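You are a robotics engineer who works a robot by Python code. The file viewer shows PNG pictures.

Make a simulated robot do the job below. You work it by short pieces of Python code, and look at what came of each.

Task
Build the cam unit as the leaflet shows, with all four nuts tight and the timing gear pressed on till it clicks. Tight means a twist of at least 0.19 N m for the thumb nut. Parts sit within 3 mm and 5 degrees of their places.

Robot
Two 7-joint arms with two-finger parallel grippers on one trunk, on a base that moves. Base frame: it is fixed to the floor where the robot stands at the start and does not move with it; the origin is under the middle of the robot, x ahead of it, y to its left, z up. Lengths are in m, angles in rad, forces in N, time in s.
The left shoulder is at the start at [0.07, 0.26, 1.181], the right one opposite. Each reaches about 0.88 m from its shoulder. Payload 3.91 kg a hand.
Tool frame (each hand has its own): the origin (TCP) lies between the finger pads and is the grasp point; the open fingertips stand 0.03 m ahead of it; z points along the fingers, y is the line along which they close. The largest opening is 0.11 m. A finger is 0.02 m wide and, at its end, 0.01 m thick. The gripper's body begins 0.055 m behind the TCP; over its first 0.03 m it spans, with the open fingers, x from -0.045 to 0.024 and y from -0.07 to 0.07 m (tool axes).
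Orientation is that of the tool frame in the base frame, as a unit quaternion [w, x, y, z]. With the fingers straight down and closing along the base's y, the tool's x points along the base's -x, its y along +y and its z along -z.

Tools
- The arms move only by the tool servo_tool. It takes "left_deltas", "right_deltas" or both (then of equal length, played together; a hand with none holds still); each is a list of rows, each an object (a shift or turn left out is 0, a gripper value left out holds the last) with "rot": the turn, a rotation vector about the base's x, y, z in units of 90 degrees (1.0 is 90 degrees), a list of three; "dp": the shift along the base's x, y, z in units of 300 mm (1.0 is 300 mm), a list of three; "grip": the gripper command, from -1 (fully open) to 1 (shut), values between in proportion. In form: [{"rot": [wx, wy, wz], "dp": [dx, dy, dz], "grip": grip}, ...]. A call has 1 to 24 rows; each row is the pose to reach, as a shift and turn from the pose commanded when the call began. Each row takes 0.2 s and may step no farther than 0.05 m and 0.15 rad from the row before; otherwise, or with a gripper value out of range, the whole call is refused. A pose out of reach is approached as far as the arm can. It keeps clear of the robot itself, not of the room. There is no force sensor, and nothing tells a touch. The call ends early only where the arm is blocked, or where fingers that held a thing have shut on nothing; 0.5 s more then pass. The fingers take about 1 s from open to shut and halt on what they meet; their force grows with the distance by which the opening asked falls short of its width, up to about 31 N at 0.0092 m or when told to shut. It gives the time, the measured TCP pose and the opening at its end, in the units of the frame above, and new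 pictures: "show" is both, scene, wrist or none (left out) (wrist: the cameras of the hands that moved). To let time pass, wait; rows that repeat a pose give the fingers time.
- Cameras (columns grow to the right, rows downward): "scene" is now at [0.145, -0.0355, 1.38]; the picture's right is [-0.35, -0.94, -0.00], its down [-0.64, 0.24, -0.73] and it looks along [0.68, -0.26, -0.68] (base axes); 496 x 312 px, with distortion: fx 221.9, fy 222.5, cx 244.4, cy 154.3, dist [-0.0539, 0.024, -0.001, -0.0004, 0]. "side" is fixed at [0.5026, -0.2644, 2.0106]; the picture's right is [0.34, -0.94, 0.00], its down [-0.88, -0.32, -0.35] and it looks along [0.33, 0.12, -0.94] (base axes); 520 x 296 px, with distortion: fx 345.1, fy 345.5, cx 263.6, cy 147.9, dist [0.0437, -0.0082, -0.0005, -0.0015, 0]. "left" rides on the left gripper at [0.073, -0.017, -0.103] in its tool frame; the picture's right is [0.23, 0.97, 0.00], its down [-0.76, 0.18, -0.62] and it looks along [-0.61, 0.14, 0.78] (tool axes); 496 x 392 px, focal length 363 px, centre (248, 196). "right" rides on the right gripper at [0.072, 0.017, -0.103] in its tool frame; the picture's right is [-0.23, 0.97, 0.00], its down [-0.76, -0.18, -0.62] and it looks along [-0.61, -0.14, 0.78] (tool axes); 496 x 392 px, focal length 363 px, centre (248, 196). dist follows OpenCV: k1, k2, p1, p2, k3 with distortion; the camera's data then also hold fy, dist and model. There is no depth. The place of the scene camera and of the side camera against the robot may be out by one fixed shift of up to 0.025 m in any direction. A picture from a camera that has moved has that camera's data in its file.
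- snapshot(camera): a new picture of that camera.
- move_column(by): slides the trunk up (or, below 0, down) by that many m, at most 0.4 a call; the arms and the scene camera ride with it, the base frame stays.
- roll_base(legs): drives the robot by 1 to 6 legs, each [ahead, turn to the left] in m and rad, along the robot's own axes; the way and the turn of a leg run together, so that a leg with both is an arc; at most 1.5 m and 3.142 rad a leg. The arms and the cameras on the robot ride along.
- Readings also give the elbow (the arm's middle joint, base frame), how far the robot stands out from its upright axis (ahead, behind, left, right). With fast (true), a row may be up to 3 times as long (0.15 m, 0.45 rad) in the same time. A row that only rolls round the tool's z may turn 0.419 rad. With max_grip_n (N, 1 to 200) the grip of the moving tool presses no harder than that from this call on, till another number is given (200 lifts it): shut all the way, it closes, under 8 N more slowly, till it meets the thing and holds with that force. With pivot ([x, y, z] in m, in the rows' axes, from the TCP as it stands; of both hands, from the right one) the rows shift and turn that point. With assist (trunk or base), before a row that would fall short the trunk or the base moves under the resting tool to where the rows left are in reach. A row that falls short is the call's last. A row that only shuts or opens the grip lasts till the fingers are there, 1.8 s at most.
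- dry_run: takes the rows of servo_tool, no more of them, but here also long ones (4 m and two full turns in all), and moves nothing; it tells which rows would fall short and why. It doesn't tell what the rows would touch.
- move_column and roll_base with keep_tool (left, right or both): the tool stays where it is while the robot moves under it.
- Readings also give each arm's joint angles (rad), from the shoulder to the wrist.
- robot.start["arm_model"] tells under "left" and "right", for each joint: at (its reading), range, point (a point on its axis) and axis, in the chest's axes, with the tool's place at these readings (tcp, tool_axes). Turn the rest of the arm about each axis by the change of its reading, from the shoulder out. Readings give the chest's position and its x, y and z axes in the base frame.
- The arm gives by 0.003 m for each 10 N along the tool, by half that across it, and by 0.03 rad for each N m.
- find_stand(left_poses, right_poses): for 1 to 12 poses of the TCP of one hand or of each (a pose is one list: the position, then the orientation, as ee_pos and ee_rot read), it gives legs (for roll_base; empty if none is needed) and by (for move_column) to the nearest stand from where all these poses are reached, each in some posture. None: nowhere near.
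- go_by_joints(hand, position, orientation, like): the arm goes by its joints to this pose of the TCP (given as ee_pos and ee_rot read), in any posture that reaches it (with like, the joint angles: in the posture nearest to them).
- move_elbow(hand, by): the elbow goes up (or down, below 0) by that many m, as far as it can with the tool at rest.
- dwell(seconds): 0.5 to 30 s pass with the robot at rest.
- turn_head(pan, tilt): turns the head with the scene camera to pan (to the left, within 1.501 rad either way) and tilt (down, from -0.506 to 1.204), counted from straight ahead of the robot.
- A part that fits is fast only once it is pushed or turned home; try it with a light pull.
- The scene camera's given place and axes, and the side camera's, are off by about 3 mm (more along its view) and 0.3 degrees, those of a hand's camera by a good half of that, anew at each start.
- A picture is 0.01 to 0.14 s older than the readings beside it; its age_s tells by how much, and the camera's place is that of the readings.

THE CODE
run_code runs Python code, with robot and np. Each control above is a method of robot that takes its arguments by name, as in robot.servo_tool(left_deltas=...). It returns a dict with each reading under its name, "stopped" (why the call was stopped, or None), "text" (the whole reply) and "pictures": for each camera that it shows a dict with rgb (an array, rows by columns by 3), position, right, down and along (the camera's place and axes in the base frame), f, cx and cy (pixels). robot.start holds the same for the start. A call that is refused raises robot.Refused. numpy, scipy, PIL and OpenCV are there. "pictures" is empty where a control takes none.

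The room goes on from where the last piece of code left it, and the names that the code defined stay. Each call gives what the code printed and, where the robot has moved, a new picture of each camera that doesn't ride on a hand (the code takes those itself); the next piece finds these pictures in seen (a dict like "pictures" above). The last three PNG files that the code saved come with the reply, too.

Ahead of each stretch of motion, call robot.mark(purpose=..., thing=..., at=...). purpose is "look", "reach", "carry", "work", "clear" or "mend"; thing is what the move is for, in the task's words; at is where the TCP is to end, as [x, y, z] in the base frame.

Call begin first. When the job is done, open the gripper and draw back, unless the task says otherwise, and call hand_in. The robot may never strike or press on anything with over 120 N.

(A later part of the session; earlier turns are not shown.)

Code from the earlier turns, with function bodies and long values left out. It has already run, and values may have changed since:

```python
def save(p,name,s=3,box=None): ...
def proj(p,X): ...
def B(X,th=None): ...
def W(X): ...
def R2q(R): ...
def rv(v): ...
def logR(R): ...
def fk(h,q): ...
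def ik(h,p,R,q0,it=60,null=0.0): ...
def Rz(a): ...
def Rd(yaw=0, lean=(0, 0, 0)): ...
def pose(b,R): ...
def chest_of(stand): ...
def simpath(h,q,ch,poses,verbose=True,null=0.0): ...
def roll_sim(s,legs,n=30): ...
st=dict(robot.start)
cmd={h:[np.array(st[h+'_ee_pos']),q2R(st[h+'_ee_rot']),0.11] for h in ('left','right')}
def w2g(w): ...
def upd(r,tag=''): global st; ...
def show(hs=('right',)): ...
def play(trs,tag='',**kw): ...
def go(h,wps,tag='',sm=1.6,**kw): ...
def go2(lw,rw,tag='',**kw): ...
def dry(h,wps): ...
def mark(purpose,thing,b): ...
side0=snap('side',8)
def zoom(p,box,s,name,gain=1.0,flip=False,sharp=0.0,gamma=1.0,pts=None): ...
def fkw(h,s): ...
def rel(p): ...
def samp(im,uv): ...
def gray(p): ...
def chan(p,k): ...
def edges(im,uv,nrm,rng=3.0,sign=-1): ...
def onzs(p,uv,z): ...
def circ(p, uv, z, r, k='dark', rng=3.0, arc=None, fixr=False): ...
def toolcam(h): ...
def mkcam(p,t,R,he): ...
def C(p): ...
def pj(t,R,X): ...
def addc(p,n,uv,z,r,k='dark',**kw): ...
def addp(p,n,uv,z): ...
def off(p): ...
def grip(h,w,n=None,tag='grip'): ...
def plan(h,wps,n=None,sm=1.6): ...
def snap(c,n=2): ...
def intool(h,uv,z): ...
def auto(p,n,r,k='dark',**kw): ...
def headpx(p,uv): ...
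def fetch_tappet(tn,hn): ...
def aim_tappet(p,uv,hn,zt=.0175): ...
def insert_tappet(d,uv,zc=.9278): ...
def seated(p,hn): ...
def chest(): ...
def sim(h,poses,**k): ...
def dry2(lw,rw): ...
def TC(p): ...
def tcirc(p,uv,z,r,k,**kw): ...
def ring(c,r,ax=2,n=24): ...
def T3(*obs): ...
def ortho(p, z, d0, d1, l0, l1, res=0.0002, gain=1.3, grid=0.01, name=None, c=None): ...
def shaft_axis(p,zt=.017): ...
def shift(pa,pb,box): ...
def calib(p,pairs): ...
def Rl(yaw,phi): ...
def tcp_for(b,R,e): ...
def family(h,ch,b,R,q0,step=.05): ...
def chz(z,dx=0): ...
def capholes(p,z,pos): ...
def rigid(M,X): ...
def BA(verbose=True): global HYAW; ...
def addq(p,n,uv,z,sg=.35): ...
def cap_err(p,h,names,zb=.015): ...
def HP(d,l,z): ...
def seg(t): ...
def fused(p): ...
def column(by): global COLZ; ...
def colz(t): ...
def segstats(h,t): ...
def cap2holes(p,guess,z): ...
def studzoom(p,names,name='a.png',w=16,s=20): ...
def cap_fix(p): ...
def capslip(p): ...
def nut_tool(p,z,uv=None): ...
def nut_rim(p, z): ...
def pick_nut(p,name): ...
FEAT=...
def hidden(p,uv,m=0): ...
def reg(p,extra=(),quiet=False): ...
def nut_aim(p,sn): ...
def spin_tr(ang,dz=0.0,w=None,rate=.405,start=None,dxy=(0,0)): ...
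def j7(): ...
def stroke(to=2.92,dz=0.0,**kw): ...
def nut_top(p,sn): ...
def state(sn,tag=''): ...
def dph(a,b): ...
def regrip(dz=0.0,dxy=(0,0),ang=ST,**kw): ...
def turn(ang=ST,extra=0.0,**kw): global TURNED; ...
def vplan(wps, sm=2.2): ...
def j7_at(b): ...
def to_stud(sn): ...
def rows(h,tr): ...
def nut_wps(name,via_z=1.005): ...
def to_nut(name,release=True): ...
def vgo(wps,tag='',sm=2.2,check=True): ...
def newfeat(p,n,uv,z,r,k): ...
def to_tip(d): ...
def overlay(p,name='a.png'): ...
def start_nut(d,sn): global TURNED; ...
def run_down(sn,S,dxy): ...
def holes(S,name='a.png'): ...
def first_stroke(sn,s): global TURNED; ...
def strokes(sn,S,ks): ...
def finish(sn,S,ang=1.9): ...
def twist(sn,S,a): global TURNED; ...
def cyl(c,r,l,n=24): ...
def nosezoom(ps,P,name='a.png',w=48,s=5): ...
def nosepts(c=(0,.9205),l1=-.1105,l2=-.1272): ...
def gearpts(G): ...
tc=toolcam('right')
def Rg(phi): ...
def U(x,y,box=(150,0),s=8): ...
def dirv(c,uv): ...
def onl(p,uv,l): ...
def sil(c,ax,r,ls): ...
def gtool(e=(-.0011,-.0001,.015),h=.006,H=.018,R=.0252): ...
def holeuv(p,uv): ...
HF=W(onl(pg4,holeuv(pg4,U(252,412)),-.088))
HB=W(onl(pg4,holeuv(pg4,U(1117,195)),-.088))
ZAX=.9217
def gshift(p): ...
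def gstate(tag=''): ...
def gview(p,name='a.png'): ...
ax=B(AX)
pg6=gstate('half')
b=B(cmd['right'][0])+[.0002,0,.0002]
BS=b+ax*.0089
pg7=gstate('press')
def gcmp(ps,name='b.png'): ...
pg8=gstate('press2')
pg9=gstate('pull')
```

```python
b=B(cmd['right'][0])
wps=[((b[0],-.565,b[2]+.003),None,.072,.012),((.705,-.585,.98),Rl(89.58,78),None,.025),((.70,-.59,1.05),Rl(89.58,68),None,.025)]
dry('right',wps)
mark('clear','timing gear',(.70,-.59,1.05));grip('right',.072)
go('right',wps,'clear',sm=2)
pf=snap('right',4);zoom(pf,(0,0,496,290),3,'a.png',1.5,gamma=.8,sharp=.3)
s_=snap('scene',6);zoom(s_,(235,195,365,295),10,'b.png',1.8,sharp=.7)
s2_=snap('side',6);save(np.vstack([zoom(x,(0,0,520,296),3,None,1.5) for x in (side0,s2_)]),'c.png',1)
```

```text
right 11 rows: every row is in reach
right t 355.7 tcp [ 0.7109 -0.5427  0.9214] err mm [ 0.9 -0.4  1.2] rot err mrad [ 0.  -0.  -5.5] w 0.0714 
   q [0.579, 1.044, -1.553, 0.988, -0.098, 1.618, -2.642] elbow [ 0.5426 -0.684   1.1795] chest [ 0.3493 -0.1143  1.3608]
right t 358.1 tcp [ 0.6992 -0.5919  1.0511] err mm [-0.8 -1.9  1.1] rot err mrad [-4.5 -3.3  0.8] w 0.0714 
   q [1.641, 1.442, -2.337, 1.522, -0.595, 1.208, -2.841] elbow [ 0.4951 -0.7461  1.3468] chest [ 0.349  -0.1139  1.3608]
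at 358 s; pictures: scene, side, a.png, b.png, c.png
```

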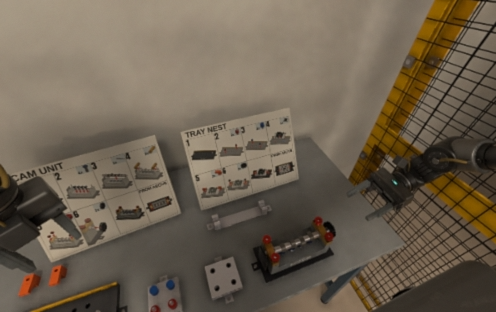

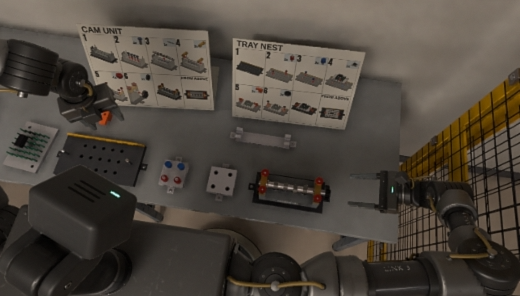

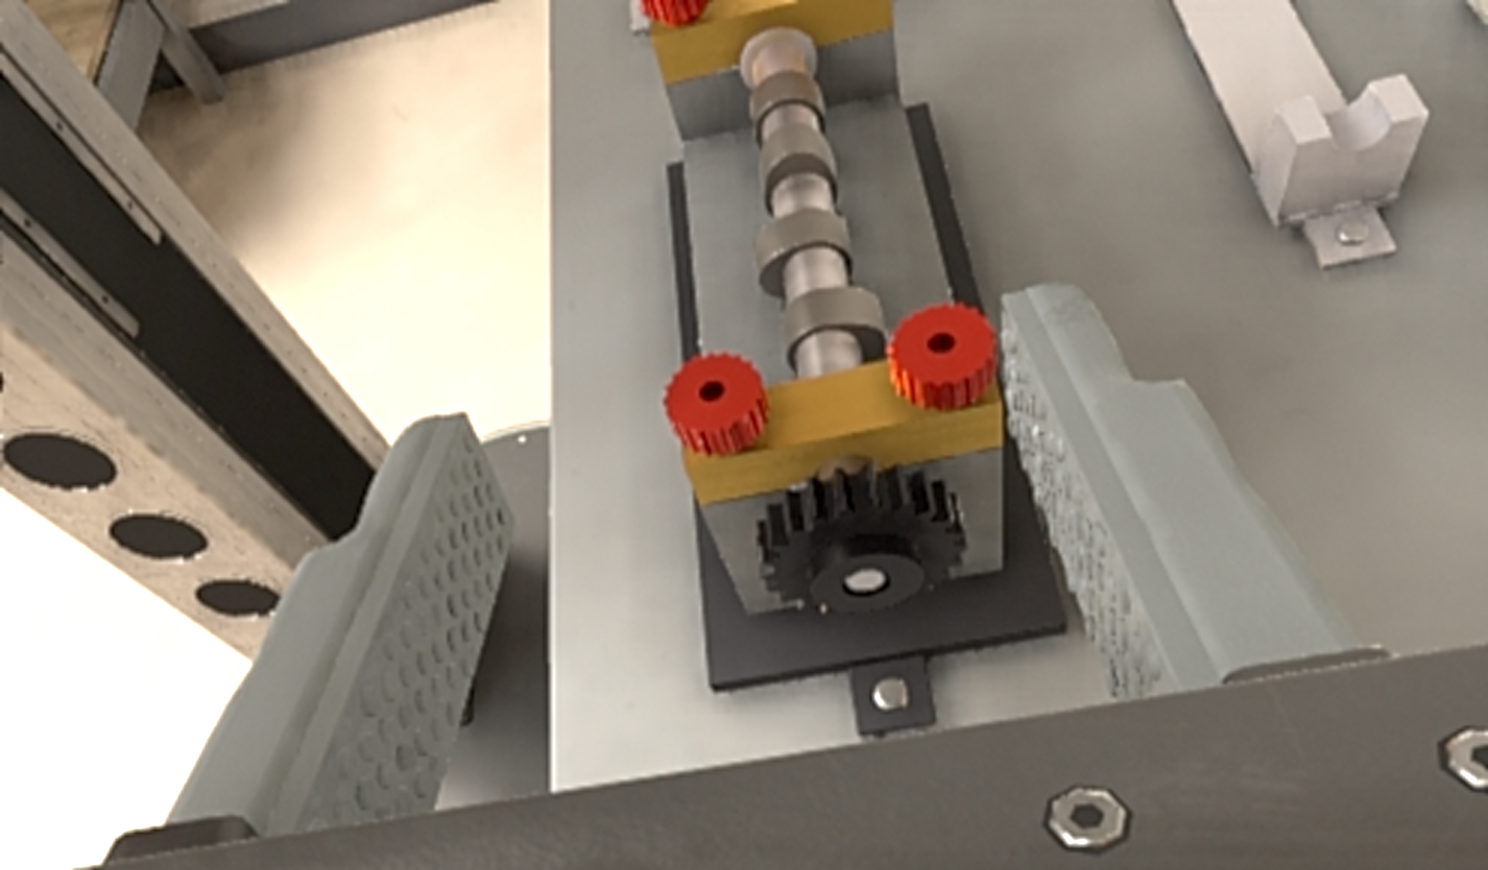

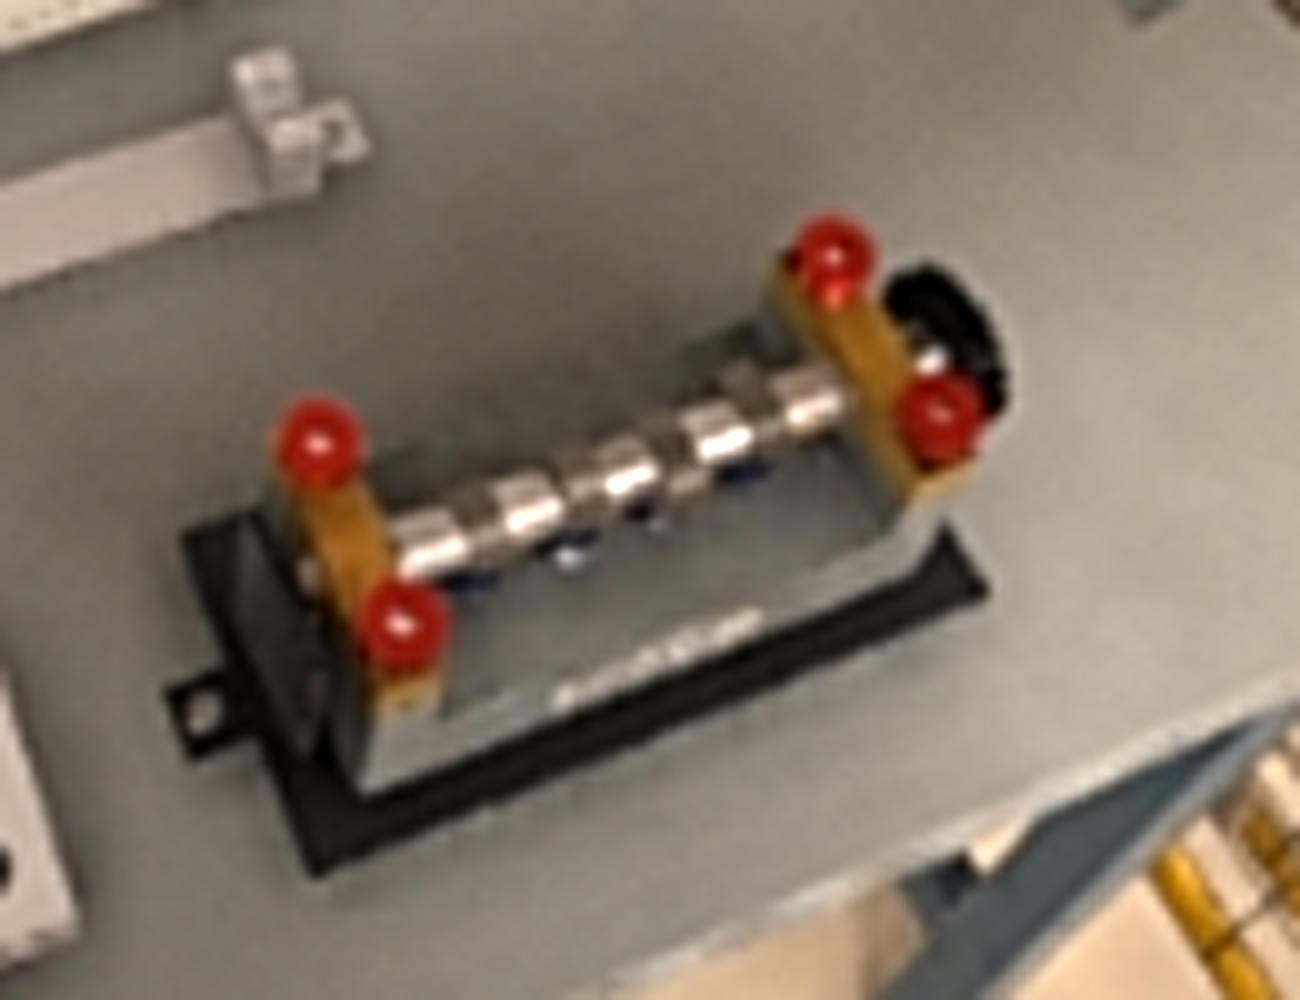

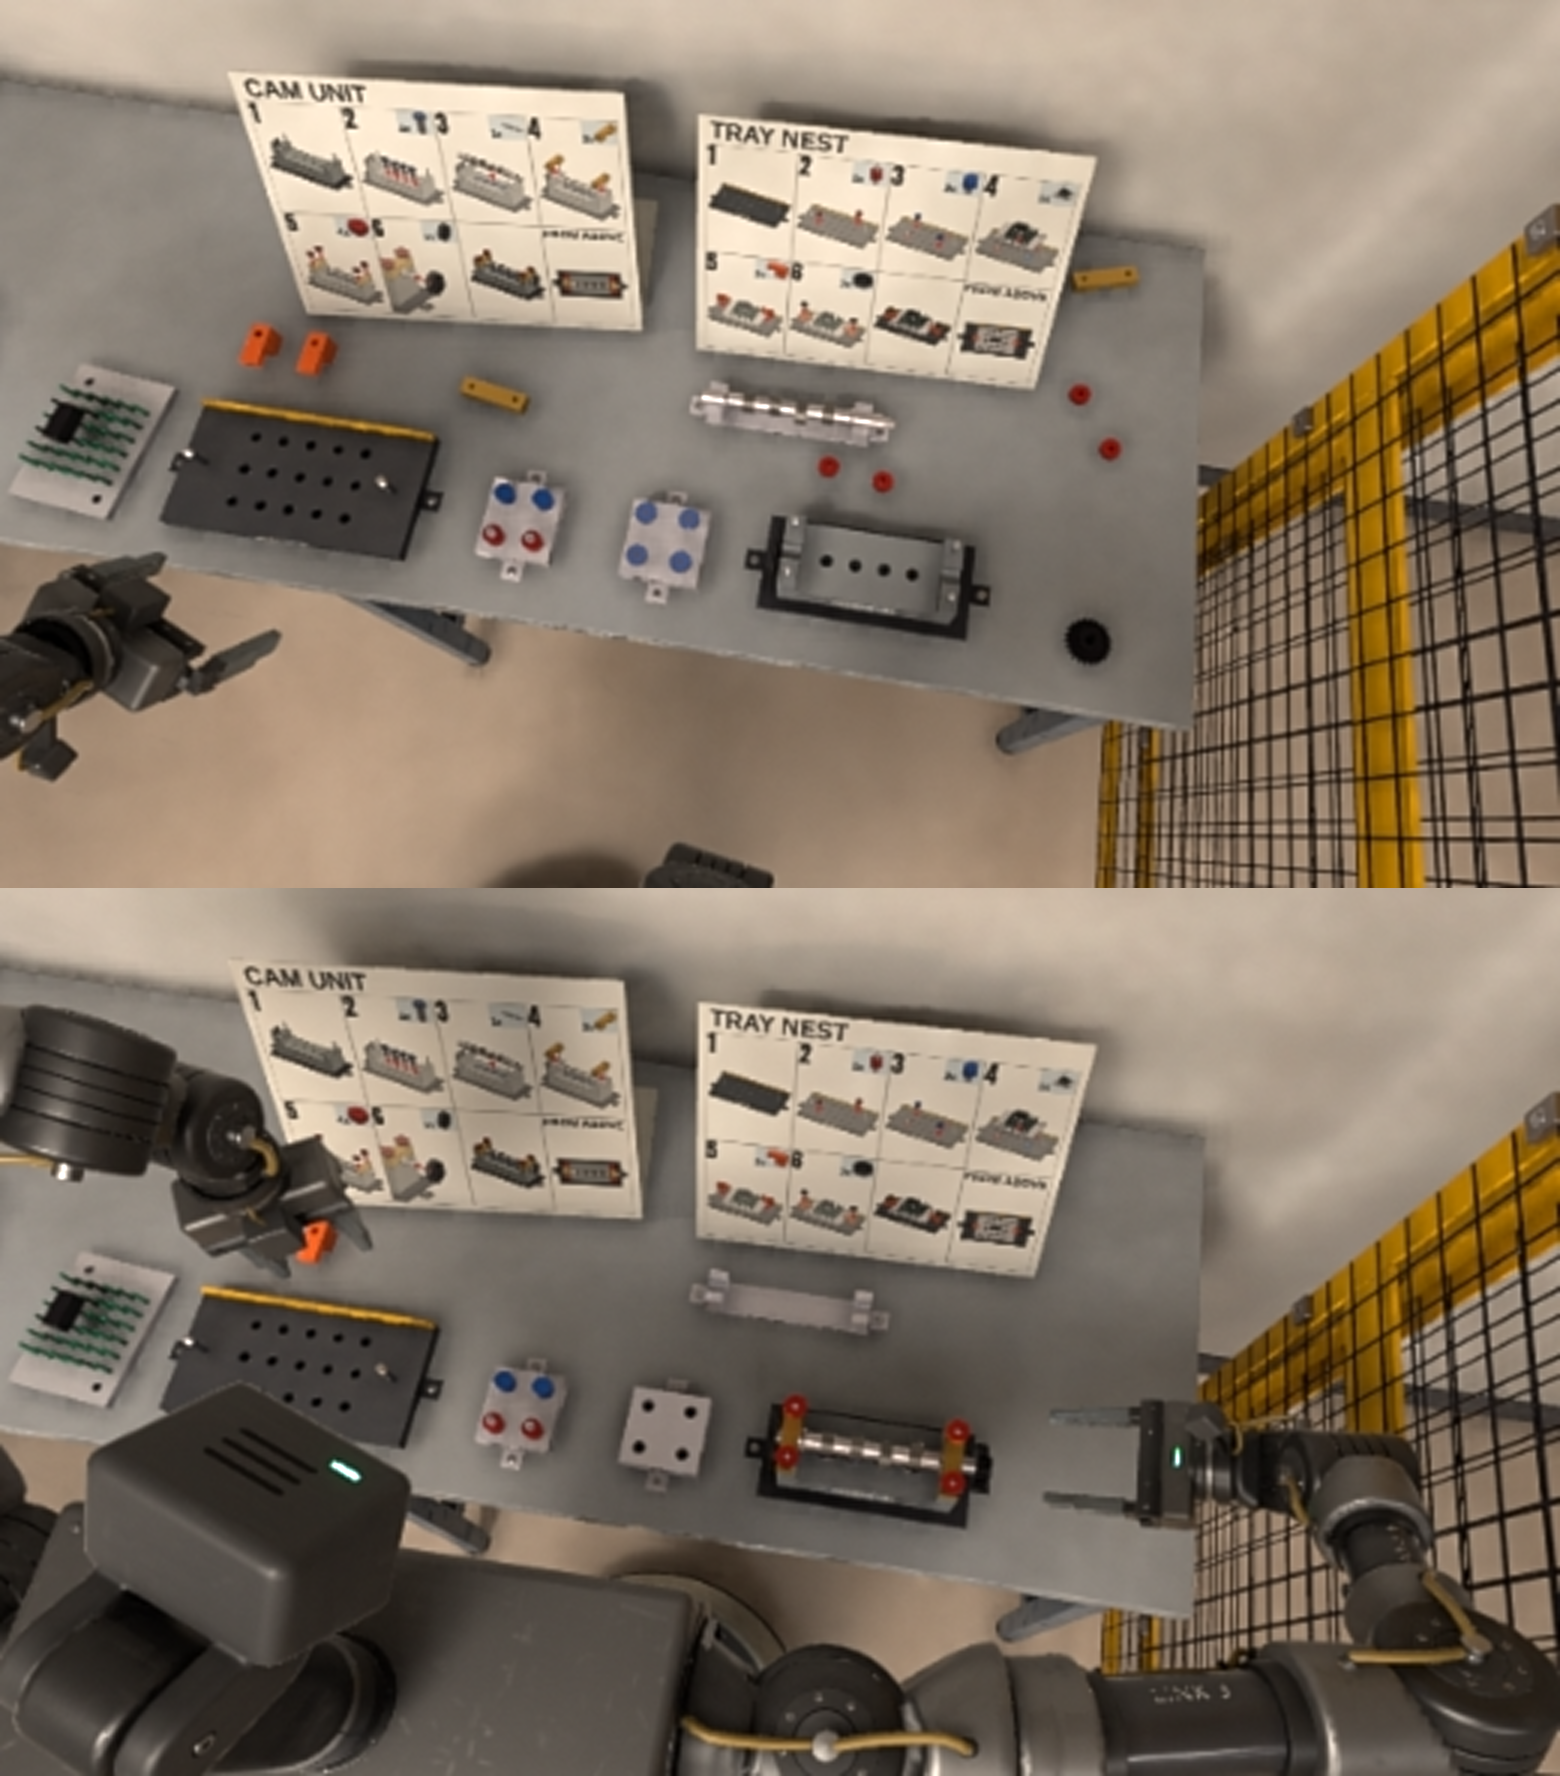

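```python
c=C(pf);ob=[]
for X in (HF,HB):
    o_=circ(c,proj(c,X)[0],X[2],.0031,'-R',rng=4);print(o_[1]-B(X));ob.append((X,o_[0],'h'))
FE=dict(FEAT);FEAT.clear();reg(pf,ob*3);FEAT.update(FE)
P=np.vstack([cyl((0,ZAX),.0257,-.1105,48),cyl((0,ZAX),.0257,-.1225,48),cyl((0,ZAX),.014,-.1285),cyl((0,ZAX),.0044,-.1275,12)])
zoom(pf,(215,90,345,215),9,'a.png',2.0,gamma=.7,sharp=.5,pts=proj(C(pf),P))
print(st['left_width'],st['right_width'],B(st['left_ee_pos']))
```

```text
[-0.0006  0.0001  0.    ]
[-0.0004  0.0002  0.    ]
reg ['h', 'h', 'h', 'h', 'h', 'h'] cost 1.1 tool [ 0.6994 -0.5905  1.0514] -cmd mm [-0.5953 -0.5107  1.3724] mrad [-4.0323 -3.1142 -0.3761]
0.0598 0.0714 [0.7388 0.1036 1.23  ]
at 358 s; pictures: a.png
```

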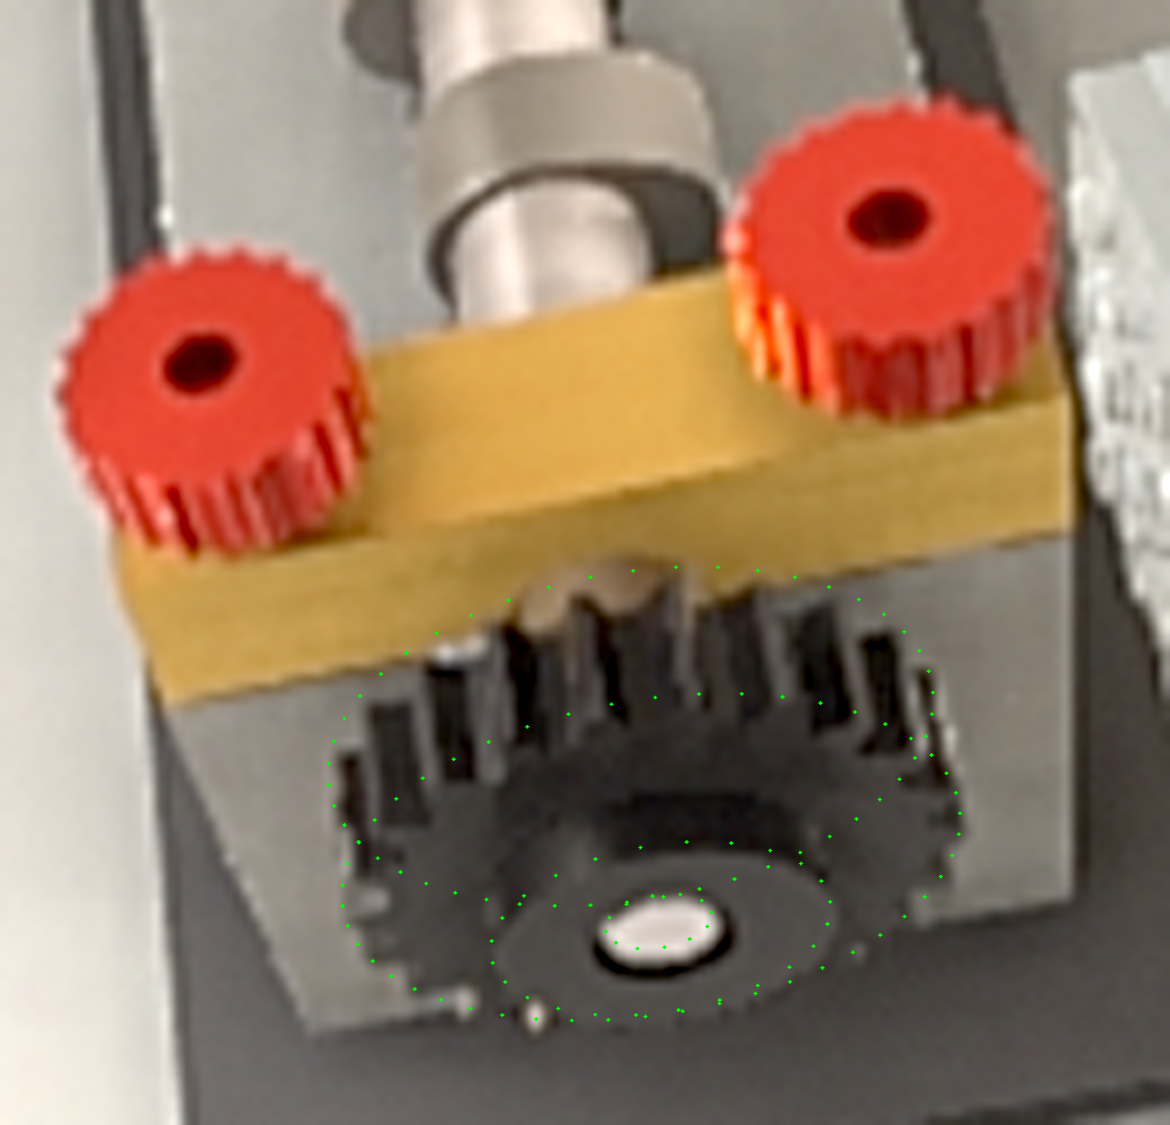

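Request:
hand_in()

```text
Handed in.
```

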